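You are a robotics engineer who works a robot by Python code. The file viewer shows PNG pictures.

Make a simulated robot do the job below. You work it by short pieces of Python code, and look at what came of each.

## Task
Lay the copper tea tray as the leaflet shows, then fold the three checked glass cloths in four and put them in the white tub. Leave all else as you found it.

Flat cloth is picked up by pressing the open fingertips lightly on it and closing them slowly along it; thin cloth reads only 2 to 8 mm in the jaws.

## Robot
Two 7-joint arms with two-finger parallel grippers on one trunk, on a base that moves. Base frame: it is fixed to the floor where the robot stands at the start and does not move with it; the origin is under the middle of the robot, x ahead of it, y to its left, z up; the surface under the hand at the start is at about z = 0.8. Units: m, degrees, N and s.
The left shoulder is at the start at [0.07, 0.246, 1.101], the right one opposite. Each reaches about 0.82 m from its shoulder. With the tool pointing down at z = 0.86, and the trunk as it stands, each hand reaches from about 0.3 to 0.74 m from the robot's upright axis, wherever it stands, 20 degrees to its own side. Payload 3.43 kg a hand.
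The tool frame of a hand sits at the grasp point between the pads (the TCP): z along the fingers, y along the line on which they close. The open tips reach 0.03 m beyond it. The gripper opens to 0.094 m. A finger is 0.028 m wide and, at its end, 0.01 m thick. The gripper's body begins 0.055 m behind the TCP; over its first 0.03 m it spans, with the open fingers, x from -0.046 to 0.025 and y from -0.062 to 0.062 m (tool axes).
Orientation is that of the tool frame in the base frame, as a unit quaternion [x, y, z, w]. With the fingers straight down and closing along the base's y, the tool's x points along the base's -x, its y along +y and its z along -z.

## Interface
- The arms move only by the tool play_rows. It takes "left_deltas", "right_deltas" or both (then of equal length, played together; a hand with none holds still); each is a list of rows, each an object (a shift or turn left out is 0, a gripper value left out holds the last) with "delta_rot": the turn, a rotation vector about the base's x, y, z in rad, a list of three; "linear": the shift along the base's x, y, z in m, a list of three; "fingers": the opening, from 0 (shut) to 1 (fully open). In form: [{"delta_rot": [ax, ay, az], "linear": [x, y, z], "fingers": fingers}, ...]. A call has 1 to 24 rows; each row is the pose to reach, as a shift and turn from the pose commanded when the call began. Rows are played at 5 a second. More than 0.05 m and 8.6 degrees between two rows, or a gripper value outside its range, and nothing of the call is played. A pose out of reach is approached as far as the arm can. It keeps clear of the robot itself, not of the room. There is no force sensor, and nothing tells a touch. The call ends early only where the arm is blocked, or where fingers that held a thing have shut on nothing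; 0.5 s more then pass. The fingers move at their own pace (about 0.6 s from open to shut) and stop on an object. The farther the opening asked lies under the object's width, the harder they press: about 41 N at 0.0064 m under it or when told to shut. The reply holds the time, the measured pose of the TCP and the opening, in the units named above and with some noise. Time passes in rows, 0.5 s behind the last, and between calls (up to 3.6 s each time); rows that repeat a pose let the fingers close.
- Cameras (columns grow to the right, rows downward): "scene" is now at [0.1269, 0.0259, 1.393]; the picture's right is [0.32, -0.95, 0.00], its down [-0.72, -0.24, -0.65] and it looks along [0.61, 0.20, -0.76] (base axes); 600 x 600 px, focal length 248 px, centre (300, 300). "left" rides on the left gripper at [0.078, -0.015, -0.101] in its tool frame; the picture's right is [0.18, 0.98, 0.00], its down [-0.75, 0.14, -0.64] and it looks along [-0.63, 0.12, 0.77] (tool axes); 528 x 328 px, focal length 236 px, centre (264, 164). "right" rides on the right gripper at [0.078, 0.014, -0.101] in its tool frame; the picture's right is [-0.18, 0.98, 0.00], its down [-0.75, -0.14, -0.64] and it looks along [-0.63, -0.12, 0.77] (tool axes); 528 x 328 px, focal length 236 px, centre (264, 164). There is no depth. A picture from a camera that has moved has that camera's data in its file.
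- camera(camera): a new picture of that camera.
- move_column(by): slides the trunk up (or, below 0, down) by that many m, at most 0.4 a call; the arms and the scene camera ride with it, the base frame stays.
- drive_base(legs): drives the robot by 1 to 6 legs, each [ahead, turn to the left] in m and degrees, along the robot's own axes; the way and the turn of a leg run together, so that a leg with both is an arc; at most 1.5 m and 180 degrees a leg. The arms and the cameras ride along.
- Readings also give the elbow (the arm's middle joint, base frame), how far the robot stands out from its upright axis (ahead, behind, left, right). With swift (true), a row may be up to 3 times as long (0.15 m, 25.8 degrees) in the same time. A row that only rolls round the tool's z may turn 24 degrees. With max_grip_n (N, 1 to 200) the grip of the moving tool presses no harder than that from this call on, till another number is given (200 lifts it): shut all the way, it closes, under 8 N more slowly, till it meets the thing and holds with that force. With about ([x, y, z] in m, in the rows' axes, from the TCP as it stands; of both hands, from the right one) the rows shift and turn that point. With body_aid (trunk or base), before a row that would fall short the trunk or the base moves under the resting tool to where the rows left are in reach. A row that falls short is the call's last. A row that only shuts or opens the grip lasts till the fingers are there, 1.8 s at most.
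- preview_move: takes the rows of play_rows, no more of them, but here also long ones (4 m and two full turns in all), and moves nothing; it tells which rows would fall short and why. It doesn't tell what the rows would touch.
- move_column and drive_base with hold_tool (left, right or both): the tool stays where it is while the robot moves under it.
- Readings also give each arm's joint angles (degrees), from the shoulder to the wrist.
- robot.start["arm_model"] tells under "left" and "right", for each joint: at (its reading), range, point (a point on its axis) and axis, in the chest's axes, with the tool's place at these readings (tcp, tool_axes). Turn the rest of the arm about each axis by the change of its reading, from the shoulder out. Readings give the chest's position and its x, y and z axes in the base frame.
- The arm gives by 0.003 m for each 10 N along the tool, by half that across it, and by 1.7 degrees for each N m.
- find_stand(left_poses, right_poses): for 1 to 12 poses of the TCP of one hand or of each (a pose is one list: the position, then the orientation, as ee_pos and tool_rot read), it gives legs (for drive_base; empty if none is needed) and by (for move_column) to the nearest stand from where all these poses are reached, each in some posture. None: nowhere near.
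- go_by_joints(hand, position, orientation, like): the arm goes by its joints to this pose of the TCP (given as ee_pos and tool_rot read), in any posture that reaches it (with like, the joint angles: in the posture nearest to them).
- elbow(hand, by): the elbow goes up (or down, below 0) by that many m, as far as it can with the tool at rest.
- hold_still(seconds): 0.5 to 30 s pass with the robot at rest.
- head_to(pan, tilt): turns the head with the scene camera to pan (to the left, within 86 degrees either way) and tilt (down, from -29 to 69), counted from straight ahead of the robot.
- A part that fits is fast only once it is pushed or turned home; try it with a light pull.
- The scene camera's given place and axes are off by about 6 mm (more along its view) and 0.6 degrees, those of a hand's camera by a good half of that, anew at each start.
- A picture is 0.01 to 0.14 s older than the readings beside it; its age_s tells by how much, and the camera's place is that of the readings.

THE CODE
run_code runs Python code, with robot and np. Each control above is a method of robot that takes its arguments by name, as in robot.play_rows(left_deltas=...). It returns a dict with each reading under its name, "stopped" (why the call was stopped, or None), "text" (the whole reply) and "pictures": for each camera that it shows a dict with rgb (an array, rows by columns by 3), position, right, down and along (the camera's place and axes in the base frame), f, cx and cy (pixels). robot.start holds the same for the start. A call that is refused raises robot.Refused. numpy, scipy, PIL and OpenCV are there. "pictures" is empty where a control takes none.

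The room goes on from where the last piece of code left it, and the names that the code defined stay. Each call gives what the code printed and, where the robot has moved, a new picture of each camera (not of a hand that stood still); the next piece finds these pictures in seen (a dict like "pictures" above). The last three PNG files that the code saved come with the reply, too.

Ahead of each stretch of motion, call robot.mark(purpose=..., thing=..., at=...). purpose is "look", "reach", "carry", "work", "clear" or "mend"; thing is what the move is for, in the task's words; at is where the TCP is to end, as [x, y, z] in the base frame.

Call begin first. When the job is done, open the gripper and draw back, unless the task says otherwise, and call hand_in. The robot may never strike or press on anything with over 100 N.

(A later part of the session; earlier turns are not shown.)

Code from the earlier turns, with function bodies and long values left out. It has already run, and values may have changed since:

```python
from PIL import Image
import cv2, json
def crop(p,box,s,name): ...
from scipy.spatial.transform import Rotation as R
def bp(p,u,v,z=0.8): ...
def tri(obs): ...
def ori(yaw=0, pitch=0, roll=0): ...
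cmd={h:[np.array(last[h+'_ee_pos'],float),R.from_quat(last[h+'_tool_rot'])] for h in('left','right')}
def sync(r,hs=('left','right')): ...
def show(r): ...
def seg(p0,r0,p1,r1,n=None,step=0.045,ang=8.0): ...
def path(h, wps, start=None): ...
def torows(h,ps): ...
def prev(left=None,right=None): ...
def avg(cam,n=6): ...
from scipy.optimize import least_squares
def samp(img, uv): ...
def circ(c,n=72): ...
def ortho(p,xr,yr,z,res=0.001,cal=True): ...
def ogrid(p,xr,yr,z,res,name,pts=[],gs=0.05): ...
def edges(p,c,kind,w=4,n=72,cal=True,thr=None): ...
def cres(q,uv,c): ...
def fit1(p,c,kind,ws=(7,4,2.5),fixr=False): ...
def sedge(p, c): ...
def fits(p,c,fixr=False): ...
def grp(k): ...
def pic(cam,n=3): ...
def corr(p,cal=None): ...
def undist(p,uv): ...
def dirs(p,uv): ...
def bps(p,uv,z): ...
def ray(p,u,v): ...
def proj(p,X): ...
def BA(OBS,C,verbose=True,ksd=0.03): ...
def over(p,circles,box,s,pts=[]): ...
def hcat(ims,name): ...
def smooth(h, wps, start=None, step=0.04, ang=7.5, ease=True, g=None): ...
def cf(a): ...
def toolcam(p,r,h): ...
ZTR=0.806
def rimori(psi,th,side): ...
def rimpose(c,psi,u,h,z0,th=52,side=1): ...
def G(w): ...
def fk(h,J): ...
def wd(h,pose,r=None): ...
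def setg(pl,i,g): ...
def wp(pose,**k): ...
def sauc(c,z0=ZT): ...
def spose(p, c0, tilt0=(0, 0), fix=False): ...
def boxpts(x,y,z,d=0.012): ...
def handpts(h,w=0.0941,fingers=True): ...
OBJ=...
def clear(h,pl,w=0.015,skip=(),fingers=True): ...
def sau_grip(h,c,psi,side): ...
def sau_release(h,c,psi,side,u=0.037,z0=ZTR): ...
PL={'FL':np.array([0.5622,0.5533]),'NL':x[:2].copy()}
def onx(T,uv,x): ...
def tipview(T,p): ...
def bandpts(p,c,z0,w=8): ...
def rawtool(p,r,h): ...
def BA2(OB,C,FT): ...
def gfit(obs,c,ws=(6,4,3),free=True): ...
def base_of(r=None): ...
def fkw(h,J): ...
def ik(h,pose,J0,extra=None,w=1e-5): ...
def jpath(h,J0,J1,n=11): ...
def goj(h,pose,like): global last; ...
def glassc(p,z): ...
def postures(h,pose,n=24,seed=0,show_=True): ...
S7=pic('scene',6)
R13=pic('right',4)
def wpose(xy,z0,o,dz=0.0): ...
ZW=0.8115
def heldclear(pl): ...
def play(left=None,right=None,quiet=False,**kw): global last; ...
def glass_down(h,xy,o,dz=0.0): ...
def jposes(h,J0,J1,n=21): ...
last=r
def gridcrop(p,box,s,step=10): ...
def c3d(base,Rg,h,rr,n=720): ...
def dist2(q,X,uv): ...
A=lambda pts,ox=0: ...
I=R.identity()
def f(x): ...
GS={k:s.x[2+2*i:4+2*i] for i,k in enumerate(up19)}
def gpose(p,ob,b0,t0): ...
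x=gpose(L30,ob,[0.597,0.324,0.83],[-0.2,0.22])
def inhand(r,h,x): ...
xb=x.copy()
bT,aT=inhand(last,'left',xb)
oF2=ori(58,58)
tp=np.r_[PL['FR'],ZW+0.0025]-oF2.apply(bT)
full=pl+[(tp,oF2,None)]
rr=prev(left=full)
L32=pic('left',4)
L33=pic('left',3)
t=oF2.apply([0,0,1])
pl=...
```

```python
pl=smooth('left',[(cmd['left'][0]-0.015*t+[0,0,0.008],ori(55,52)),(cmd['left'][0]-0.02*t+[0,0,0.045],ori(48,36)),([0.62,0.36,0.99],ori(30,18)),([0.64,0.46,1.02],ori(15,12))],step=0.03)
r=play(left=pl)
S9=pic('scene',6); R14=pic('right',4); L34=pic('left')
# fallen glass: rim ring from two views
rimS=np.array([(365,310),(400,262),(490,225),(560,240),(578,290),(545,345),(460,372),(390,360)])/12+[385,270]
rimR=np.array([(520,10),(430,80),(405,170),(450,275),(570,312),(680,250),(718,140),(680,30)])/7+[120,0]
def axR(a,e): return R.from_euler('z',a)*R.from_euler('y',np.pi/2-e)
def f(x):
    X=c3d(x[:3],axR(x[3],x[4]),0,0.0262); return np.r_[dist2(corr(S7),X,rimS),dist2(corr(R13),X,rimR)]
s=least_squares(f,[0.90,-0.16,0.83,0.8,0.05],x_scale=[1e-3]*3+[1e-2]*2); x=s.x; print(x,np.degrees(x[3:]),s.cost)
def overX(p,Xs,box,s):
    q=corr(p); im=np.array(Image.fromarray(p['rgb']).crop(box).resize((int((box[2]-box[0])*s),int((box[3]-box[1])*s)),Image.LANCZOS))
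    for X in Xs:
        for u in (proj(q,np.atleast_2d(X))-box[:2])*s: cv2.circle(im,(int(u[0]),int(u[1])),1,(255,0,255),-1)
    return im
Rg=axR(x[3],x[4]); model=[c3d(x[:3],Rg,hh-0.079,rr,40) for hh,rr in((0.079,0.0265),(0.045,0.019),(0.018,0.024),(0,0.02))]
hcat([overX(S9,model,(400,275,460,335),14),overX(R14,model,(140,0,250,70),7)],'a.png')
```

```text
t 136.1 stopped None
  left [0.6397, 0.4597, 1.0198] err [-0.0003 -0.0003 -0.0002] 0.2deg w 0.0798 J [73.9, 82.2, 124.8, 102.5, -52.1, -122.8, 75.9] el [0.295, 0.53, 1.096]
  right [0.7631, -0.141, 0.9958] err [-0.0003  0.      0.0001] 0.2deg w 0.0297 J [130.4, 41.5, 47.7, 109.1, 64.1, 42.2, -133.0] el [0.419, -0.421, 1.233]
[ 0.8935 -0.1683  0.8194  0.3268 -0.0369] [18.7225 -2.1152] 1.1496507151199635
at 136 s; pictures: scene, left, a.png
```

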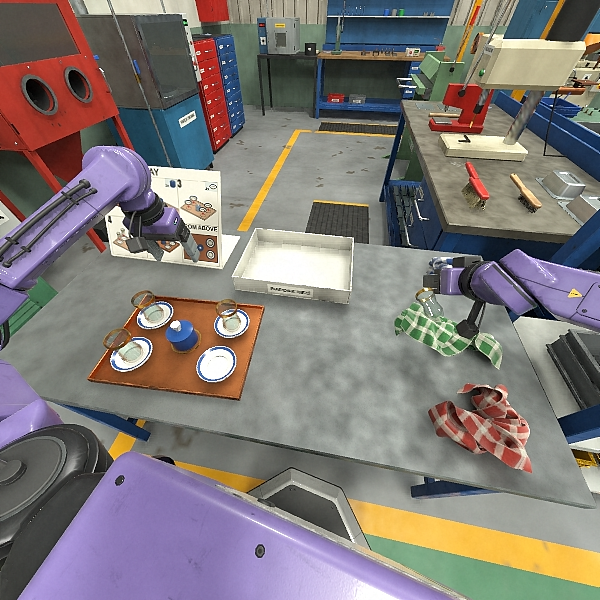

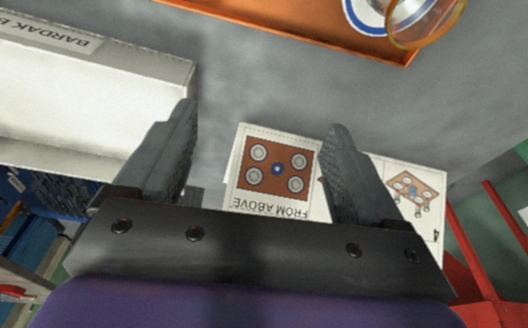

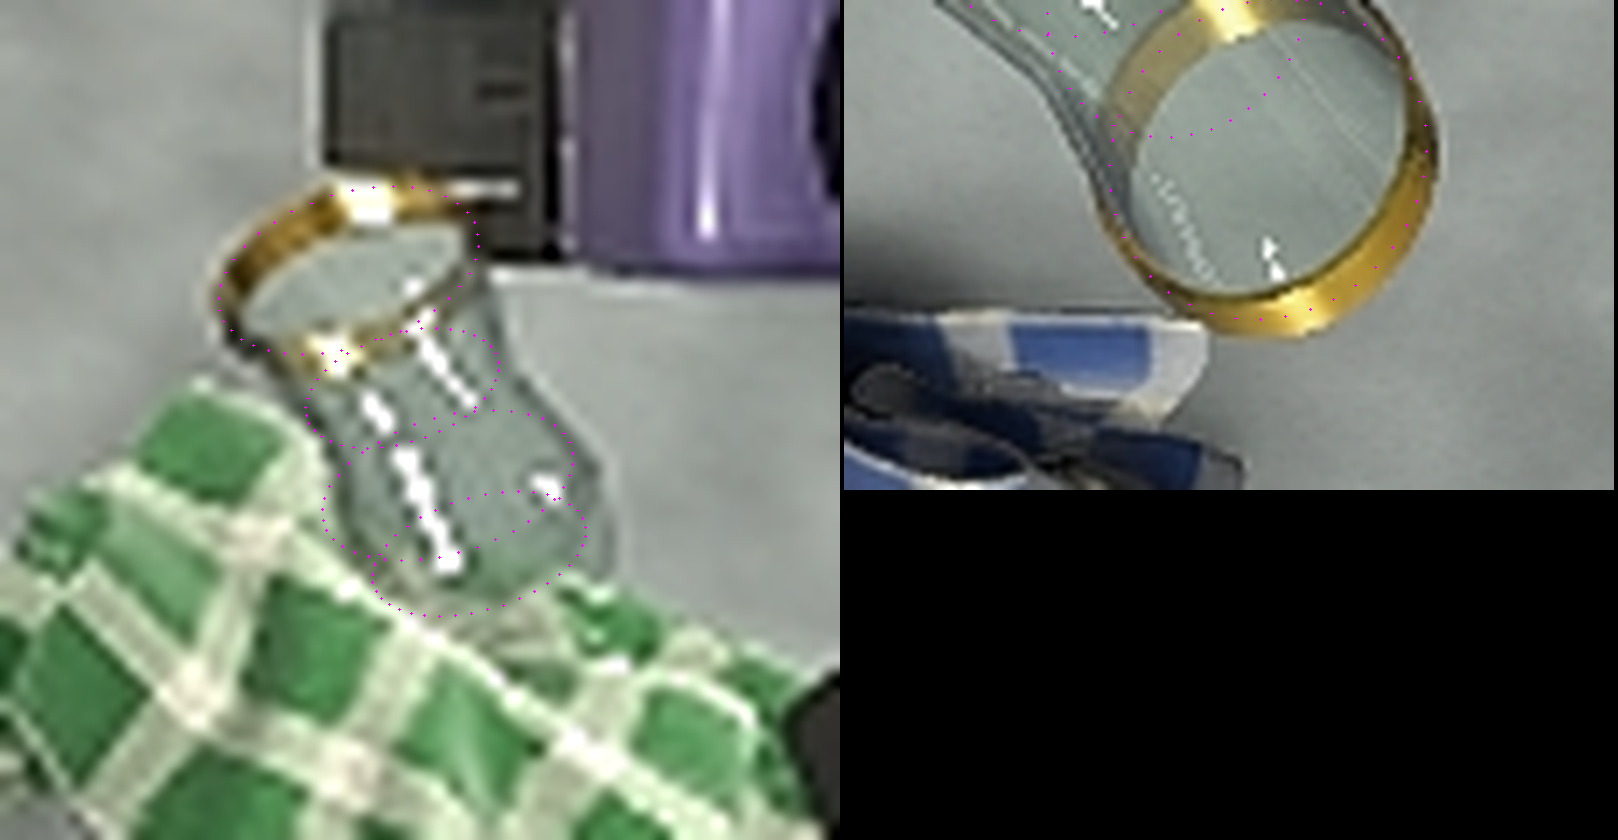

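```python
def f(x):
    X=c3d(np.r_[x[:2],0.8288],axR(x[2],0.03),0,0.0262); return np.r_[dist2(corr(S7),X,rimS),dist2(corr(R13),X,rimR)*0.5]
s=least_squares(f,[0.89,-0.16,0.35],x_scale=[1e-3,1e-3,1e-2]); print(s.x,s.cost)
rim=np.r_[s.x[:2],0.8288]; baseC=bp(corr(S9),400+500/14,275+555/14,0.826); print(baseC)
m=rim-baseC; hd=np.degrees(np.arctan2(m[1],m[0])); print('heading',hd,np.linalg.norm(m))
FL=R.from_euler('z',180,degrees=True)
def orf(yaw,pitch,roll=0): return ori(yaw,pitch,roll)*FL
m/=np.linalg.norm(m); waist=rim-0.035*m
def lpose(wa,o,dz=0,cross=0.008): return (np.array(wa)+[0,0,dz]-cross*o.apply([0,0,1]),o)
seq=[('pre',lpose(waist,orf(hd,15),0.10)),('grip',lpose(waist,orf(hd,15))),('put',lpose([0.66,-0.1,0.827],orf(70,15))),('regrip',lpose([0.66,-0.1,0.827],orf(70,-20))),('mid',lpose([0.60,0.05,0.88],orf(72,25))),('NR',lpose([*PL['NR'],ZW+0.044],orf(75,70)))]
print(last['right_joint angles'])
for nm,pose in seq:
    print(nm,round(wd('right',pose),3))
    for J0 in([120,30,45,80,60,50,40],[120,30,45,80,-80,-50,-100]):
        J,e=ik('right',pose,J0,lambda J,pts:[2e-5*(J[2]-45)]); print('   ',J.round(0),round(e,4),fkw('right',J)[2][3])
```

```text
[ 0.8825 -0.1674  0.292 ] 5.302745754837594
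[ 0.8168 -0.1963  0.826 ]
heading 23.795249585458986 0.07187637285259617
[130.4, 41.5, 47.7, 109.1, 64.1, 42.2, -133.0]
pre 0.576
    [110.  21.  53.  57. 101.  73. -17.] 0.0 [ 0.4977 -0.3277  1.1767]
    [ 110.   21.   54.   57.  -39.  -74. -156.] 0.0 [ 0.4978 -0.3286  1.1754]
grip 0.581
    [ 99.  20.  53.  55. 100.  63. -13.] 0.0 [ 0.5092 -0.3224  1.1261]
    [  99.   20.   53.   55.  -46.  -63. -159.] 0.0 [ 0.5091 -0.3225  1.1259]
put 0.432
    [112.  34.  51. 104.  92.  54. -26.] 0.0 [ 0.4706 -0.3901  1.1752]
    [  96.   42.   71.  104.  -68.  -70. -170.] 0.0 [ 0.4647 -0.4176  1.1105]
regrip 0.507
    [111.   8.  47.  83.  89.  91. -38.] 0.0 [ 0.507  -0.2656  1.1837]
    [ 109.   10.   51.   83.  -39.  -95. -161.] 0.0 [ 0.5094 -0.2752  1.1727]
mid 0.409
    [117.  19.  58. 110.  93.  43.  -1.] 0.0 [ 0.4886 -0.3171  1.2101]
    [ 116.   19.   58.  110.  -65.  -43. -159.] 0.0 [ 0.4889 -0.3178  1.2091]
NR 0.465
    [ 78.  -7.  70.  95. -12.  35.  80.] 0.0 [ 0.5047 -0.183   1.0268]
    [  57.   -2.   85.   95. -162.  -36. -118.] 0.0 [ 0.4696 -0.2042  0.9384]
at 136 s; pictures: none, as the robot has not moved
```

```python
def jrows(h,pose,J1,J0=None,step=0.04,ang=7.5):
    J0=np.array(J0 if J0 is not None else last[h+'_joint angles'],float); ps=jposes(h,J0,J1,13)
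    e0=cmd[h][0]-ps[0][0]; e1=pose[0]-ps[-1][0]
    w=[(p+e0*(1-t)+e1*t,o) for (p,o,g),t in zip(ps[1:-1],np.linspace(0,1,13)[1:-1])]+[pose]
    return smooth(h,w,step=step,ang=ang)
og=orf(hd,15); pre=lpose(waist,og,0.10)
J,e=ik('right',pre,[110,21,53,57,101,73,-17]); pl=setg(jrows('right',pre,J),0,G(0.07)); print(len(pl),min(p[0][2] for p in pl)); rr=prev(right=pl)
if 'every row' in rr['text']:
    robot.mark(purpose='mend',thing='tea glass that fell',at=list(lpose(waist,og)[0]))
    r=play(right=pl); R15=pic('right',4); S10=pic('scene')
    hcat([gridcrop(R15,(150,0,390,200),6)],'a.png')
```

```text
25 0.9351639543921408
every row is in reach
t 142.3 stopped None
  left [0.6398, 0.46, 1.0194] err [-0.0002  0.     -0.0006] 0.2deg w 0.0798 J [73.9, 82.3, 124.8, 102.6, -52.2, -122.7, 75.9] el [0.294, 0.53, 1.096]
  right [0.849, -0.1821, 0.9351] err [ 0.0004  0.0002 -0.0001] 0.1deg w 0.0697 J [106.3, 23.2, 61.5, 57.5, 91.4, 77.5, -16.8] el [0.499, -0.336, 1.162]
at 142 s; pictures: scene, right, a.png
```

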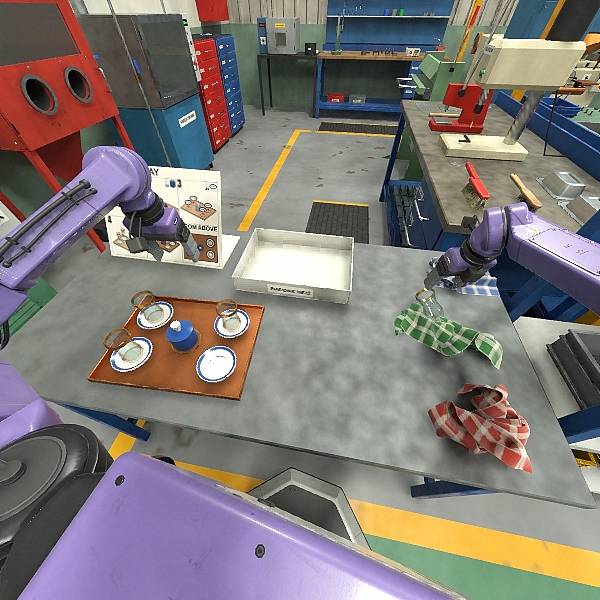

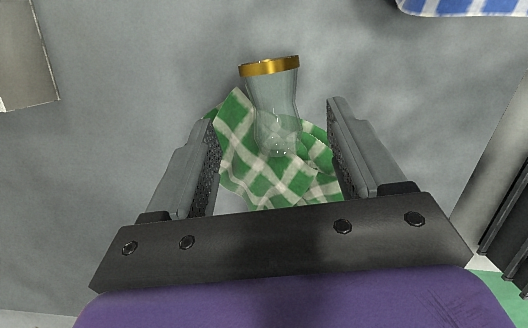

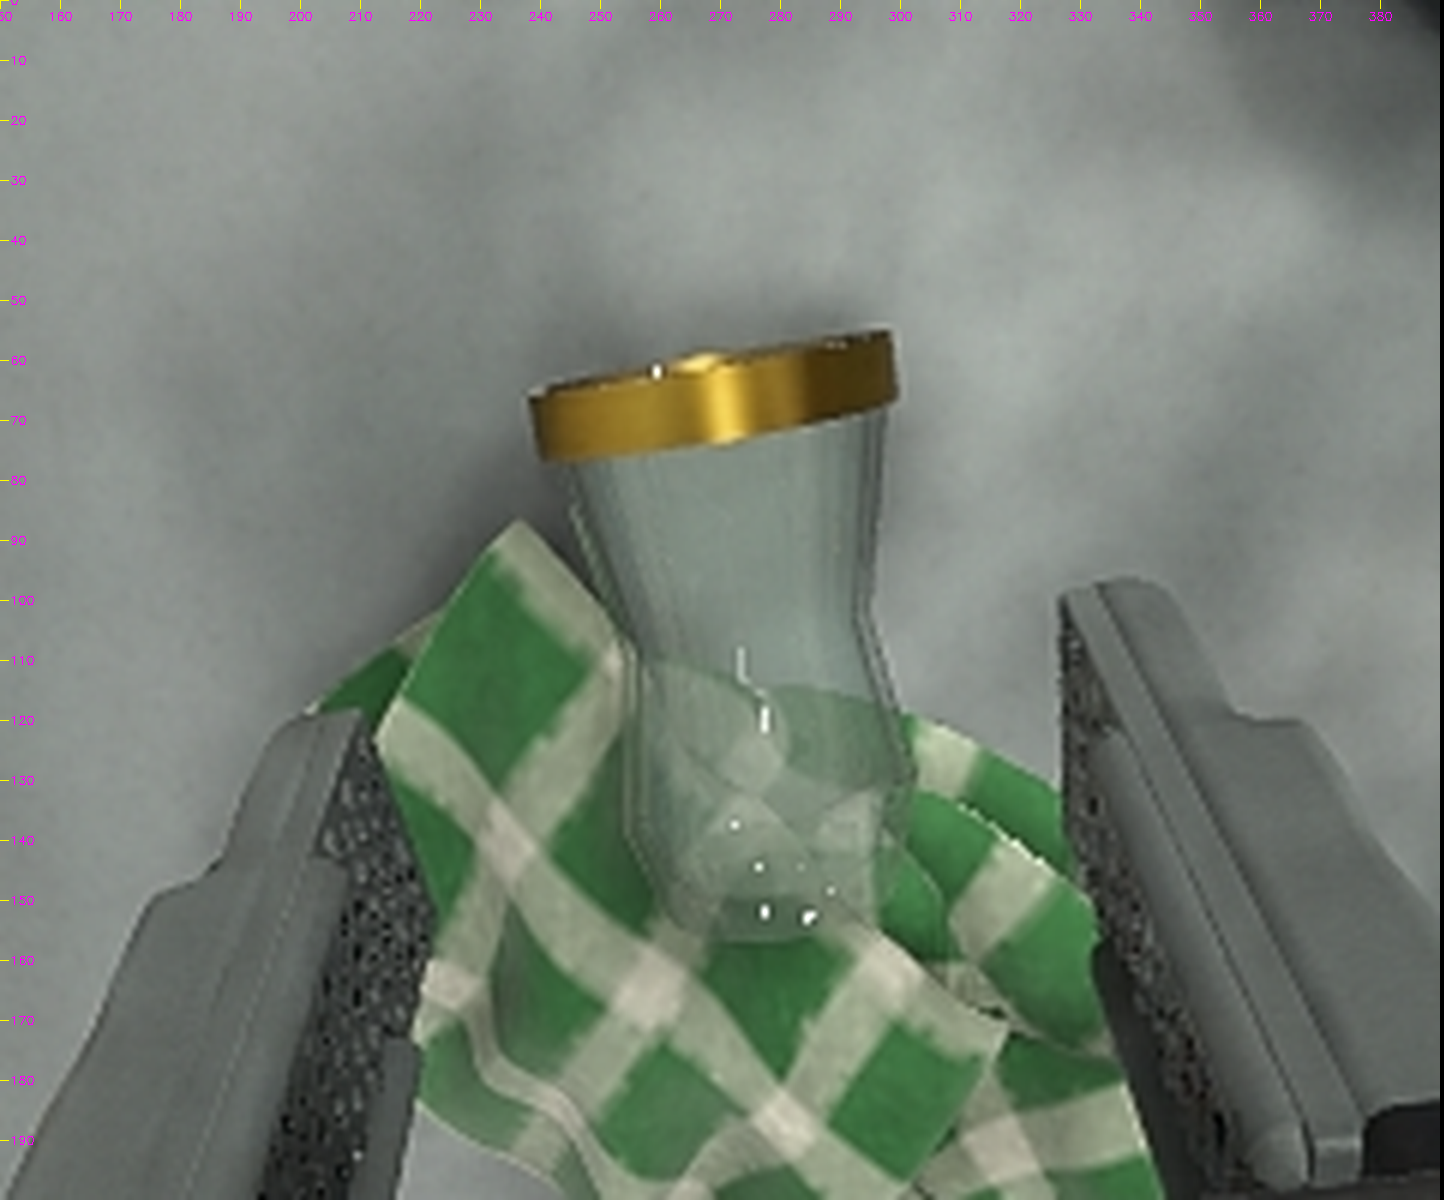

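```python
B=lambda pts:np.array(pts,float)/6+[150,0]
q=corr(R15)
print('rim L/R',bps(q,B([(535,428),(895,365)]),0.8288))
rimC=tri([(q,*B([(715,394)])[0]),(corr(S9),400+348/14,275+272/14)]); print(rimC)
X=bps(q,B([(535,428),(895,365)]),rimC[0][2]); print('dia',np.linalg.norm(X[0]-X[1]))
for z in(0.826,0.83,0.835,0.84):
    Wt=bps(q,B([(636,655),(870,610)]),z); Be=bps(q,B([(626,830),(917,775)]),z); print(z,'waist',Wt.mean(0),np.linalg.norm(Wt[0]-Wt[1]),'belly',Be.mean(0),np.linalg.norm(Be[0]-Be[1]))
print('cloth corner',tri([(q,*B([(518,520)])[0]),(corr(S9),400+198/14,275+385/14)]))
```

```text
rim L/R [[ 0.8756 -0.1442  0.8288]
 [ 0.8965 -0.1934  0.8288]]
(array([ 0.8868, -0.1677,  0.8255]), [0.001418290447031915, 0.0014182904470320514])
dia 0.05422074448380459
0.826 waist [ 0.8538 -0.1833  0.826 ] 0.03770609233345619 belly [ 0.8273 -0.1934  0.826 ] 0.049401788469166937
0.83 waist [ 0.8546 -0.1831  0.83  ] 0.03704371024575302 belly [ 0.8286 -0.1931  0.83  ] 0.04853394834685751
0.835 waist [ 0.8556 -0.1829  0.835 ] 0.036215732636124036 belly [ 0.8302 -0.1926  0.835 ] 0.0474491481939707
0.84 waist [ 0.8566 -0.1827  0.84  ] 0.03538775502649502 belly [ 0.8317 -0.1922  0.84  ] 0.04636434804108383
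cloth corner (array([ 0.859 , -0.1418,  0.81  ]), [3.9565812842476214e-05, 3.9565812842524834e-05])
at 142 s; pictures: none, as the robot has not moved
```

```python
hd=23; m=np.array([np.cos(np.radians(hd)),np.sin(np.radians(hd)),0]); waist=np.array([0.8545,-0.183,0.829])
og=orf(hd,15); gp_=lpose(waist,og,0,0.016)
r=play(right=setg(smooth('right',[lpose(waist,og,0.04,0.016),gp_],step=0.03),0,G(0.062)),max_grip_n=200)
r=play(right=path('right',[dict(g=0.0,n=1)]),max_grip_n=32)
R16=pic('right')
r=play(right=smooth('right',[lpose(waist,og,0.04,0.016)],step=0.025))
R17=pic('right')
hcat([gridcrop(R16,(170,0,370,220),4),gridcrop(R17,(170,0,370,220),4)],'a.png')
```

```text
t 143.5 stopped None
  left [0.6397, 0.4599, 1.0195] err [-0.0003 -0.0001 -0.0005] 0.2deg w 0.0798 J [73.9, 82.3, 124.8, 102.6, -52.2, -122.7, 75.9] el [0.294, 0.53, 1.097]
  right [0.8507, -0.1842, 0.8447] err [0.     0.0004 0.0002] 0.1deg w 0.0619 J [96.8, 22.2, 61.5, 55.0, 90.6, 68.1, -12.8] el [0.508, -0.331, 1.116]
t 144.5 stopped None
  left [0.6397, 0.4599, 1.0195] err [-0.0003 -0.0001 -0.0005] 0.2deg w 0.0798 J [73.9, 82.3, 124.8, 102.6, -52.2, -122.7, 75.9] el [0.294, 0.53, 1.096]
  right [0.851, -0.184, 0.8443] err [ 0.0003  0.0006 -0.0002] 0.1deg w 0.042 J [96.7, 22.1, 61.5, 54.8, 90.6, 68.1, -12.8] el [0.508, -0.331, 1.116]
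t 145.6 stopped None
  left [0.6399, 0.4598, 1.0195] err [-0.0001 -0.0002 -0.0005] 0.2deg w 0.0798 J [73.9, 82.3, 124.8, 102.6, -52.2, -122.7, 75.9] el [0.294, 0.53, 1.096]
  right [0.8511, -0.1845, 0.8843] err [ 0.0004  0.0001 -0.0002] 0.2deg w 0.042 J [101.0, 23.0, 61.7, 56.5, 90.6, 72.2, -14.0] el [0.504, -0.335, 1.137]
at 146 s; pictures: scene, right, a.png
```

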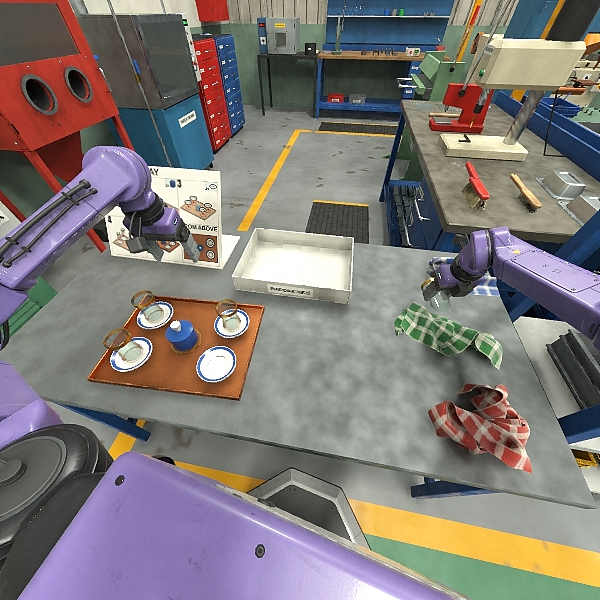

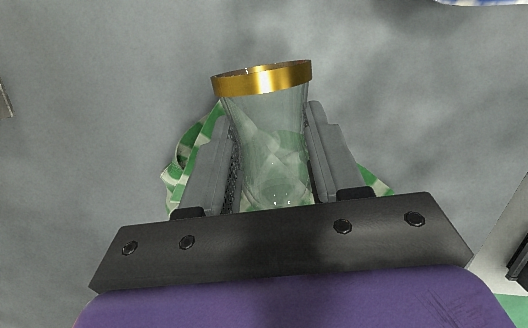

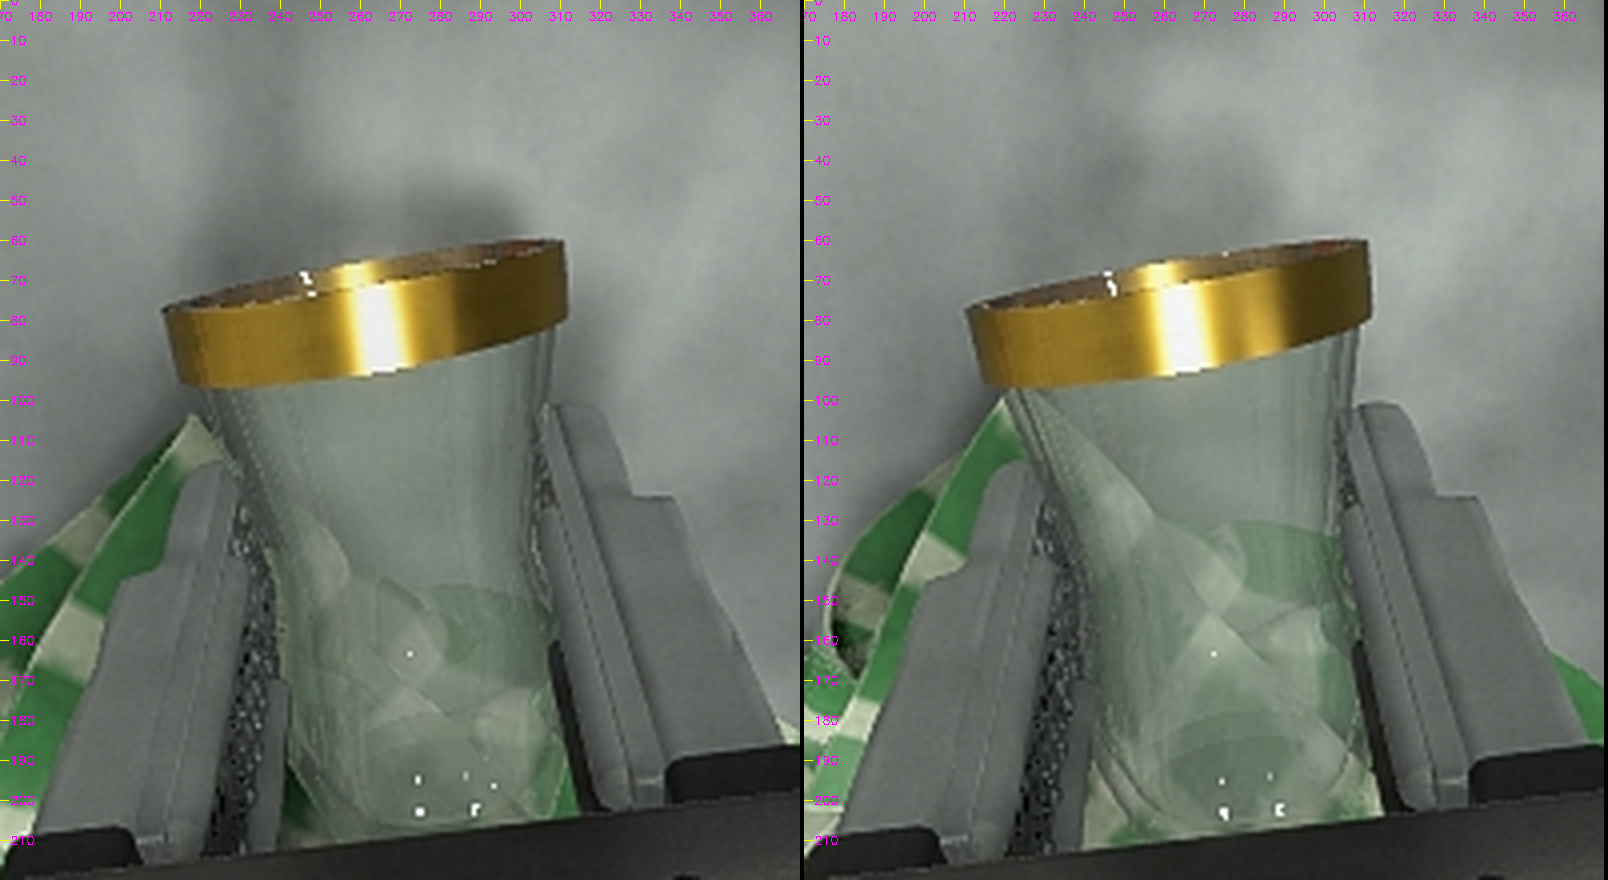

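```python
S11=pic('scene'); print(proj(corr(R17),[0.859,-0.1418,0.81]),proj(corr(R17),[0.859,-0.1418,0.825]),tri([(corr(R17),220,100),(corr(S11),412.5,303)]))
hcat([gridcrop(S10,(385,270,465,350),9),gridcrop(S11,(385,270,465,350),9)],'a.png')
```

```text
[223.1366  97.8771] [218.9887 101.4125] (array([ 0.8567, -0.1384,  0.8083]), [0.0008962745779916836, 0.0008962745779918822])
at 146 s; pictures: a.png
```

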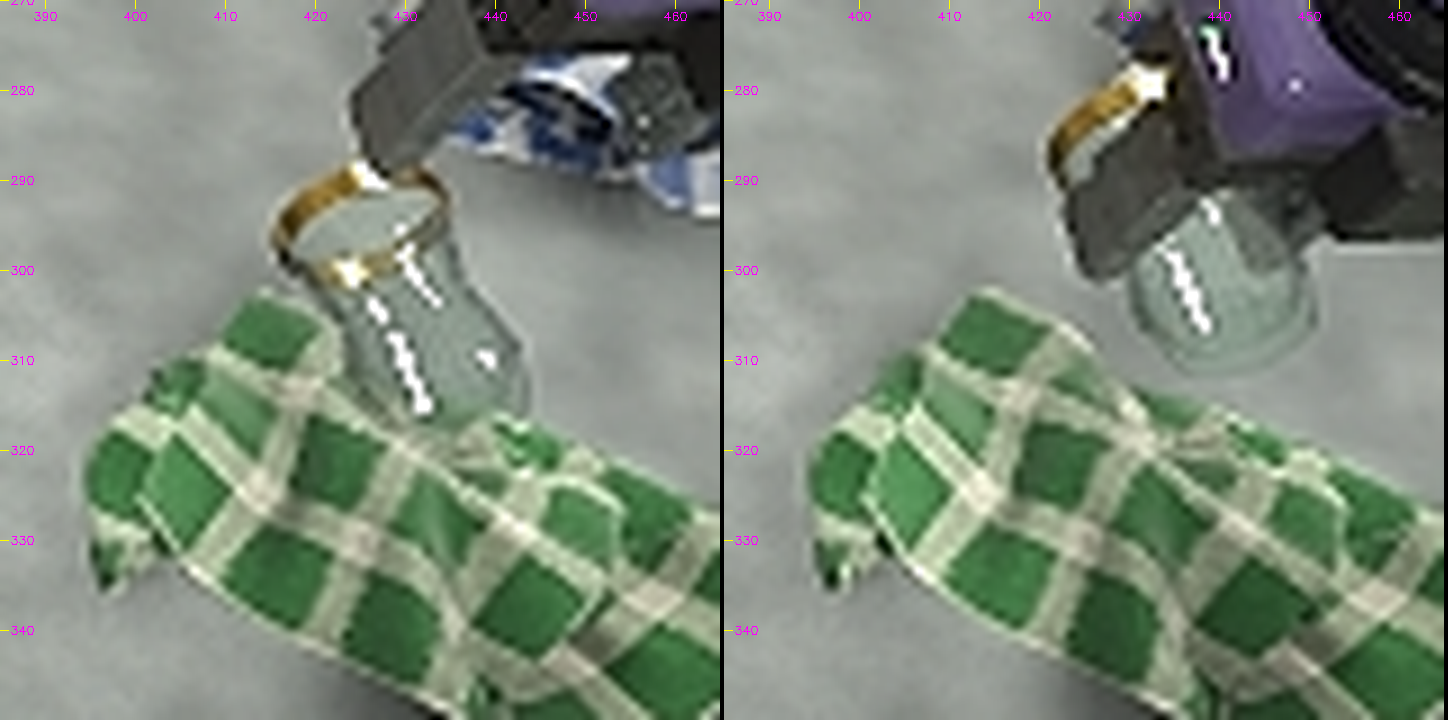

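```python
W2=np.array([0.65,-0.03,0.8287]); o2=orf(68,15)
pl=smooth('right',[lpose([0.84,-0.16,0.829],orf(26,15),0.05,0.016),lpose([0.72,-0.06,0.829],orf(55,15),0.045,0.016),lpose(W2,o2,0.02,0.016),lpose(W2,o2,0.0,0.016)],step=0.028)
o3=orf(68,-20)
pl2=smooth('right',[lpose(W2,orf(68,0),0,0.014),lpose(W2,o3,0,0.014)],start=pl[-1][:2])
rr=prev(right=pl+pl2)
if 'every row' in rr['text']:
    robot.mark(purpose='mend',thing='tea glass that fell',at=list(lpose(W2,o2,0,0.016)[0]))
    r=play(right=pl)
    if not r.get('bad'):
        r=play(right=path('right',[dict(g=G(0.056),n=1)]),quiet=True)
        r=play(right=pl2); R18=pic('right'); S12=pic('scene')
        m=np.array([np.cos(np.radians(68)),np.sin(np.radians(68)),0]); Rg=axR(np.radians(68),0.03)
        model=[c3d(W2-[0,0,0.001],Rg,hh-0.045,rr_,60) for hh,rr_ in((0.0834,0.0266),(0.074,0.0266),(0.045,0.019),(0,0.02))]
        hcat([overX(R18,model,(170,0,370,220),5)],'a.png')
```

```text
every row is in reach
t 148.4 stopped None
  left [0.6398, 0.4598, 1.0195] err [-0.0002 -0.0002 -0.0005] 0.2deg w 0.0798 J [73.9, 82.3, 124.8, 102.6, -52.2, -122.7, 75.9] el [0.294, 0.53, 1.096]
  right [0.6487, -0.0336, 0.8444] err [0.0003 0.0002 0.0002] 0.2deg w 0.0417 J [104.8, 28.0, 62.1, 102.1, 82.5, 61.3, -15.3] el [0.493, -0.359, 1.153]
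t 150.6 stopped None
  left [0.6398, 0.4599, 1.0195] err [-0.0002 -0.0001 -0.0005] 0.2deg w 0.0798 J [73.9, 82.2, 124.8, 102.6, -52.3, -122.7, 75.9] el [0.294, 0.53, 1.096]
  right [0.6515, -0.025, 0.8417] err [-0.0003  0.0006 -0.0002] 0.4deg w 0.0557 J [107.7, -0.9, 52.7, 74.8, 89.0, 97.1, -35.0] el [0.511, -0.218, 1.168]
at 151 s; pictures: scene, right, a.png
```

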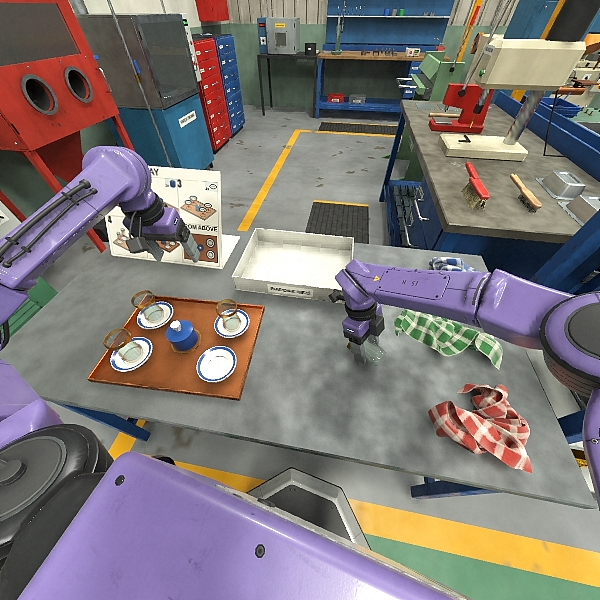

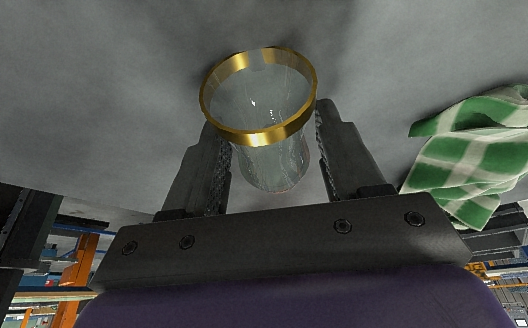

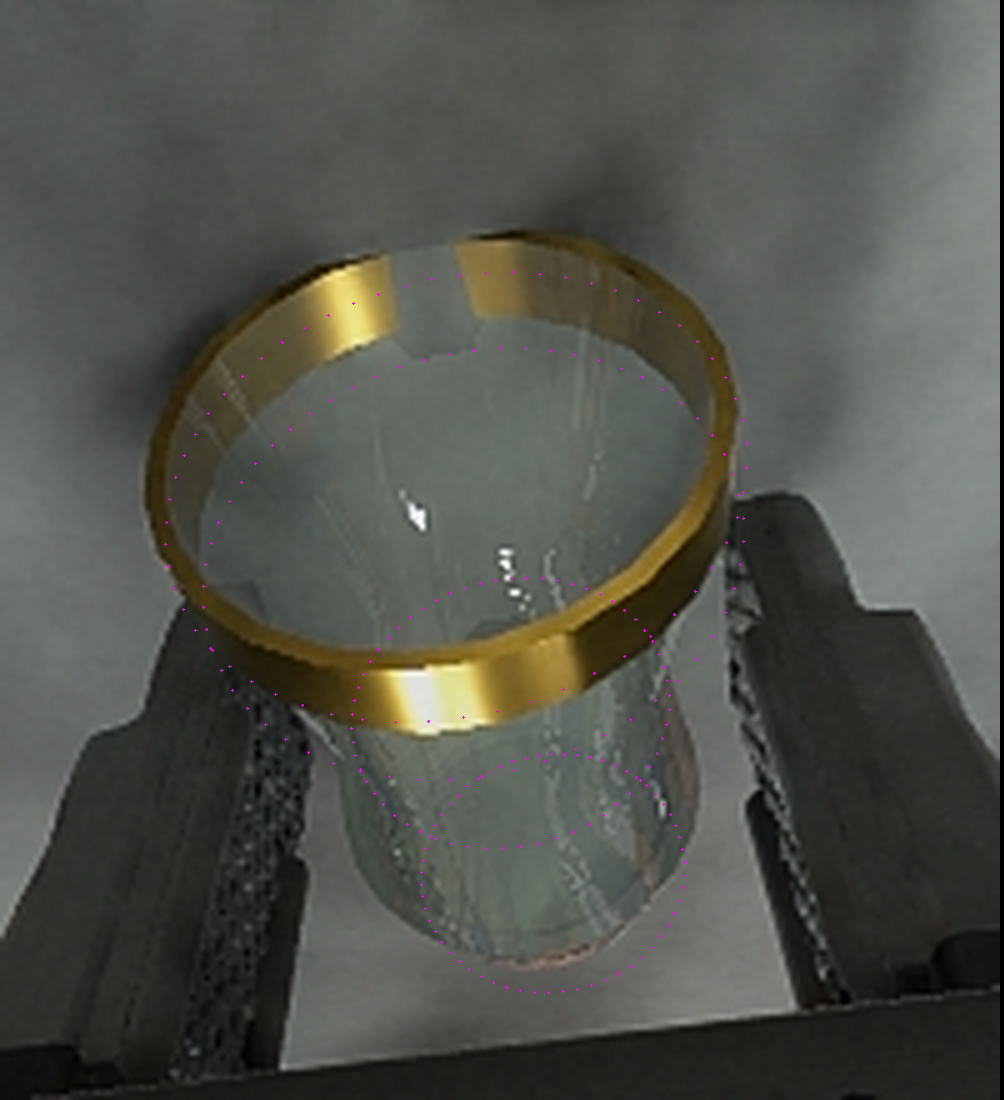

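```python
D_=lambda pts:np.array(pts,float)/5+[170,0]
obR=dict(top=D_([(146,480),(200,362),(330,265),(520,231),(660,280),(737,400),(700,530),(560,635),(400,668),(250,640)]),low=D_([(430,735),(290,703),(600,680)]),base=D_([(540,967),(600,945),(480,955)]))
q=corr(R18)
def f(x): return np.r_[np.concatenate([dist2(q,c3d(x[:3],axR(x[3],x[4]),GS[k][0]-0.045,GS[k][1]),v) for k,v in obR.items()]),(x[3]-np.radians(68))/0.05]
s=least_squares(f,[*W2,np.radians(68),0.03],x_scale=[1e-3]*3+[1e-2]*2); x=s.x; print(x,np.degrees(x[3:]),s.cost)
W3=x[:3].copy(); W3[2]=np.clip(W3[2],0.825,0.8275); el=np.clip(np.degrees(x[4]),0,4)
if np.linalg.norm(W3-W2)<0.008:
    r=play(right=path('right',[wp(lpose(W3,o3,0,0.013),n=1)]),quiet=True)
    r=play(right=path('right',[dict(g=0.0,n=1)]),max_grip_n=32)
    R19=pic('right')
    r=play(right=smooth('right',[lpose(W3,o3,0.03,0.013)],step=0.02)); R20=pic('right')
    hcat([gridcrop(R19,(170,0,370,220),4),gridcrop(R20,(170,0,370,220),4)],'a.png')
```

```text
[ 0.65   -0.0268  0.8249  1.1659  0.0281] [66.7997  1.6124] 1.546851234374605
t 151.8 stopped None
  left [0.6398, 0.46, 1.0194] err [-0.0002  0.     -0.0006] 0.2deg w 0.0798 J [73.9, 82.3, 124.8, 102.6, -52.2, -122.7, 75.9] el [0.294, 0.53, 1.096]
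  right [0.6519, -0.0227, 0.8373] err [ 0.0003 -0.      0.0001] 0.3deg w 0.0462 J [107.0, -1.4, 52.6, 74.1, 88.8, 96.9, -34.8] el [0.511, -0.215, 1.165]
t 153.1 stopped None
  left [0.6398, 0.4599, 1.0194] err [-0.0002 -0.0001 -0.0006] 0.2deg w 0.0798 J [73.9, 82.3, 124.8, 102.6, -52.2, -122.7, 75.9] el [0.294, 0.53, 1.096]
  right [0.6512, -0.0223, 0.8674] err [-0.0004  0.0004  0.0002] 0.3deg w 0.0459 J [110.6, -0.5, 53.8, 75.5, 89.6, 99.8, -36.4] el [0.507, -0.219, 1.183]
at 153 s; pictures: scene, right, a.png
```

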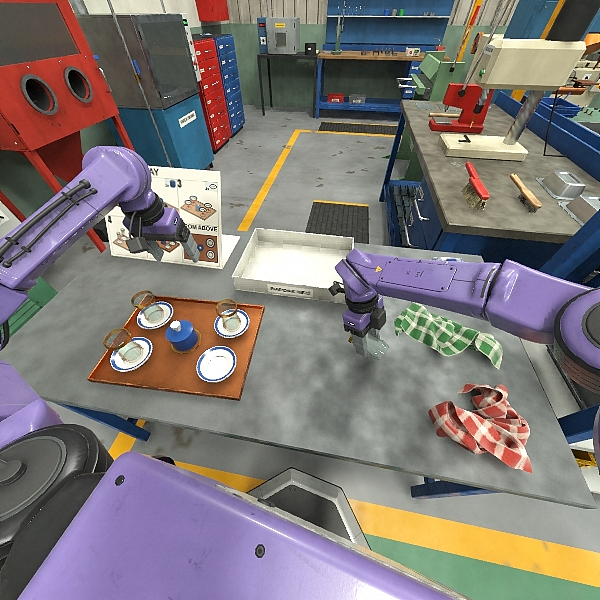

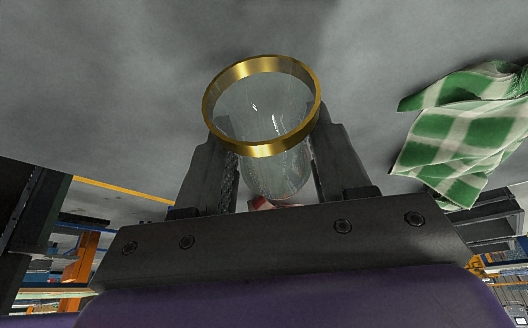

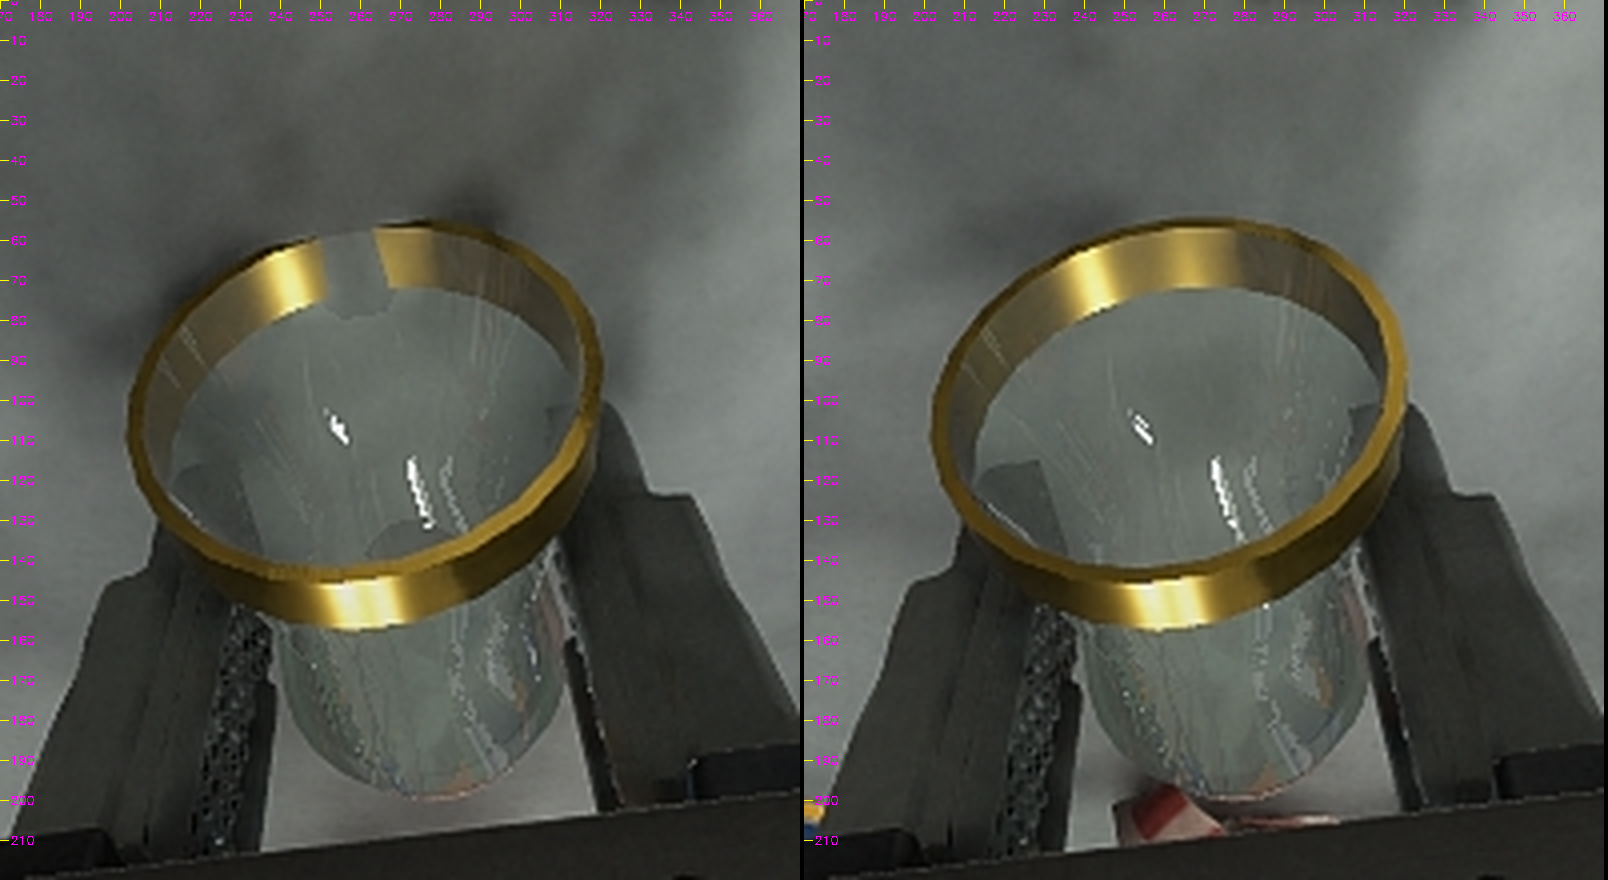

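```python
oU=orf(76,68.4)
plA=smooth('right',[lpose([0.62,0.02,0.872],orf(70,20),0,0.013),lpose([0.54,0.15,0.878],orf(74,68.4),0,0.013)],step=0.03,ang=7)
plB=smooth('right',[lpose([*(PL['NR']+[0.005,-0.03]),ZW+0.045],oU,0.032,0.013),lpose([*PL['NR'],ZW+0.045],oU,0.018,0.013)],start=plA[-1][:2],step=0.028)
fin=lpose([*PL['NR'],ZW+0.045],oU,0,0.013)
clear('right',plA+plB+[(*fin,None)],0.07); rr=prev(right=plA+plB+[(*fin,None)])
if 'every row' in rr['text']:
    robot.mark(purpose='carry',thing='tea glass',at=list(fin[0]))
    r=play(right=plA); R21=pic('right'); S13=pic('scene')
    cc=np.array(r['right_ee_pos'])+0.013*cmd['right'][1].apply([0,0,1])
    model=[c3d(cc,I,hh-0.045,rr_,60) for hh,rr_ in((0.0834,0.0266),(0.074,0.0266),(0,0.02))]
    hcat([gridcrop(R20,(170,0,370,220),4),overX(R21,model,(170,0,370,220),4)],'a.png')
```

```text
right clear {'s3': (0.02, 22), 's4': (0.034, 22)} wd 0.363 0.518 n 23
every row is in reach
t 156.4 stopped None
  left [0.6398, 0.4599, 1.0195] err [-0.0002 -0.0001 -0.0005] 0.2deg w 0.0798 J [74.2, 82.1, 124.9, 102.5, -51.9, -123.3, 76.2] el [0.295, 0.53, 1.094]
  right [0.5361, 0.1386, 0.8831] err [-0.0006  0.0002  0.0003] 0.3deg w 0.0459 J [67.7, 29.9, 84.1, 120.3, 12.8, 28.8, 41.9] el [0.475, -0.365, 0.992]
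at 156 s; pictures: scene, right, a.png
```

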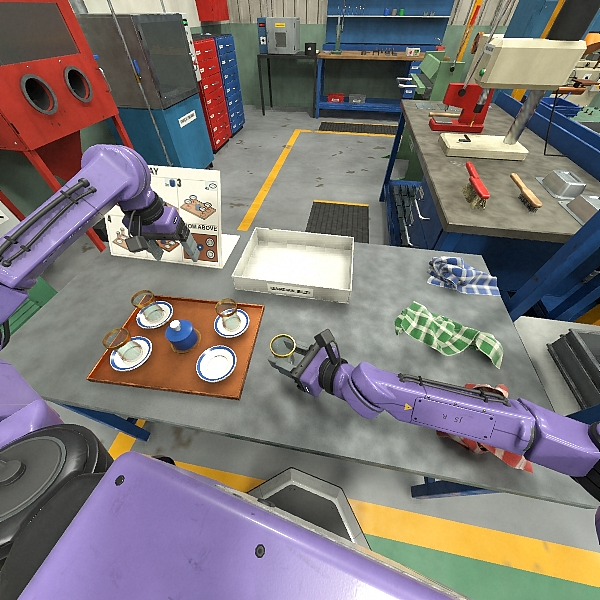

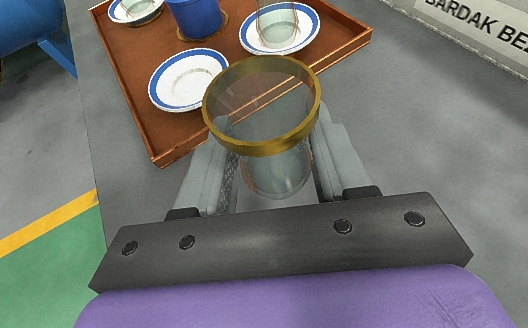

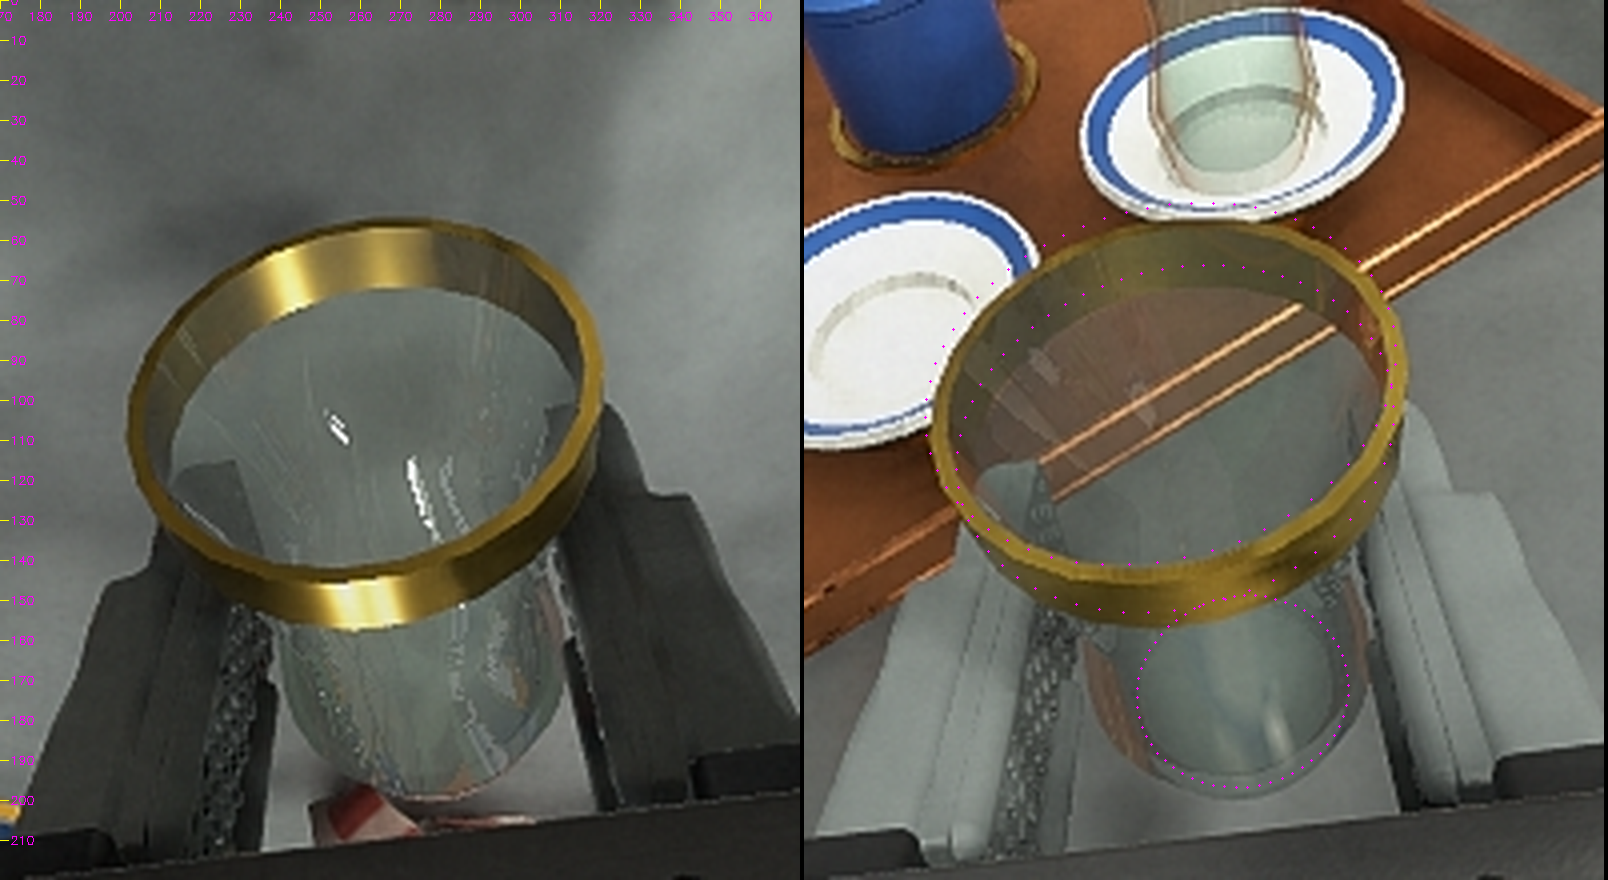

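```python
P_=lambda dz:lpose([*PL['NR'],ZW+0.045],oU,dz,0.0118)
r=play(right=smooth('right',[lpose([*(PL['NR']+[0.005,-0.03]),ZW+0.045],oU,0.032,0.013),P_(0.018)],step=0.028))
if not r.get('bad'):
    r=play(right=path('right',[wp(P_(0.008),n=1),wp(P_(0.003),n=1),wp(P_(0.0008),n=1)]))
    R22=pic('right'); S14=pic('scene')
    hcat([over(R22,[(*PL['NR'],ZTR+0.0062,0.0254),(*PL['NR'],ZTR+0.0168,0.047),(*PL['NR'],ZW+0.0834,0.0266)],(170,0,370,220),4),gridcrop(S14,(180,310,280,400),9)],'a.png')
```

```text
t 158.5 stopped None
  left [0.6398, 0.4599, 1.0195] err [-0.0002 -0.0001 -0.0005] 0.2deg w 0.0798 J [74.2, 82.1, 124.9, 102.5, -51.9, -123.3, 76.2] el [0.295, 0.53, 1.094]
  right [0.4861, 0.2994, 0.8788] err [-0.0004  0.0004 -0.    ] 0.2deg w 0.0459 J [63.1, -2.3, 84.6, 98.2, 4.8, 38.8, 43.1] el [0.485, -0.205, 0.963]
t 159.7 stopped None
  left [0.6398, 0.4601, 1.0194] err [-0.0002  0.0001 -0.0006] 0.2deg w 0.0798 J [74.2, 82.1, 124.9, 102.5, -51.9, -123.3, 76.2] el [0.295, 0.53, 1.094]
  right [0.4863, 0.2991, 0.862] err [-0.0002  0.0001  0.0004] 0.3deg w 0.0459 J [60.9, -2.2, 83.9, 96.7, 3.0, 37.1, 43.6] el [0.48, -0.205, 0.952]
at 160 s; pictures: scene, right, a.png
```

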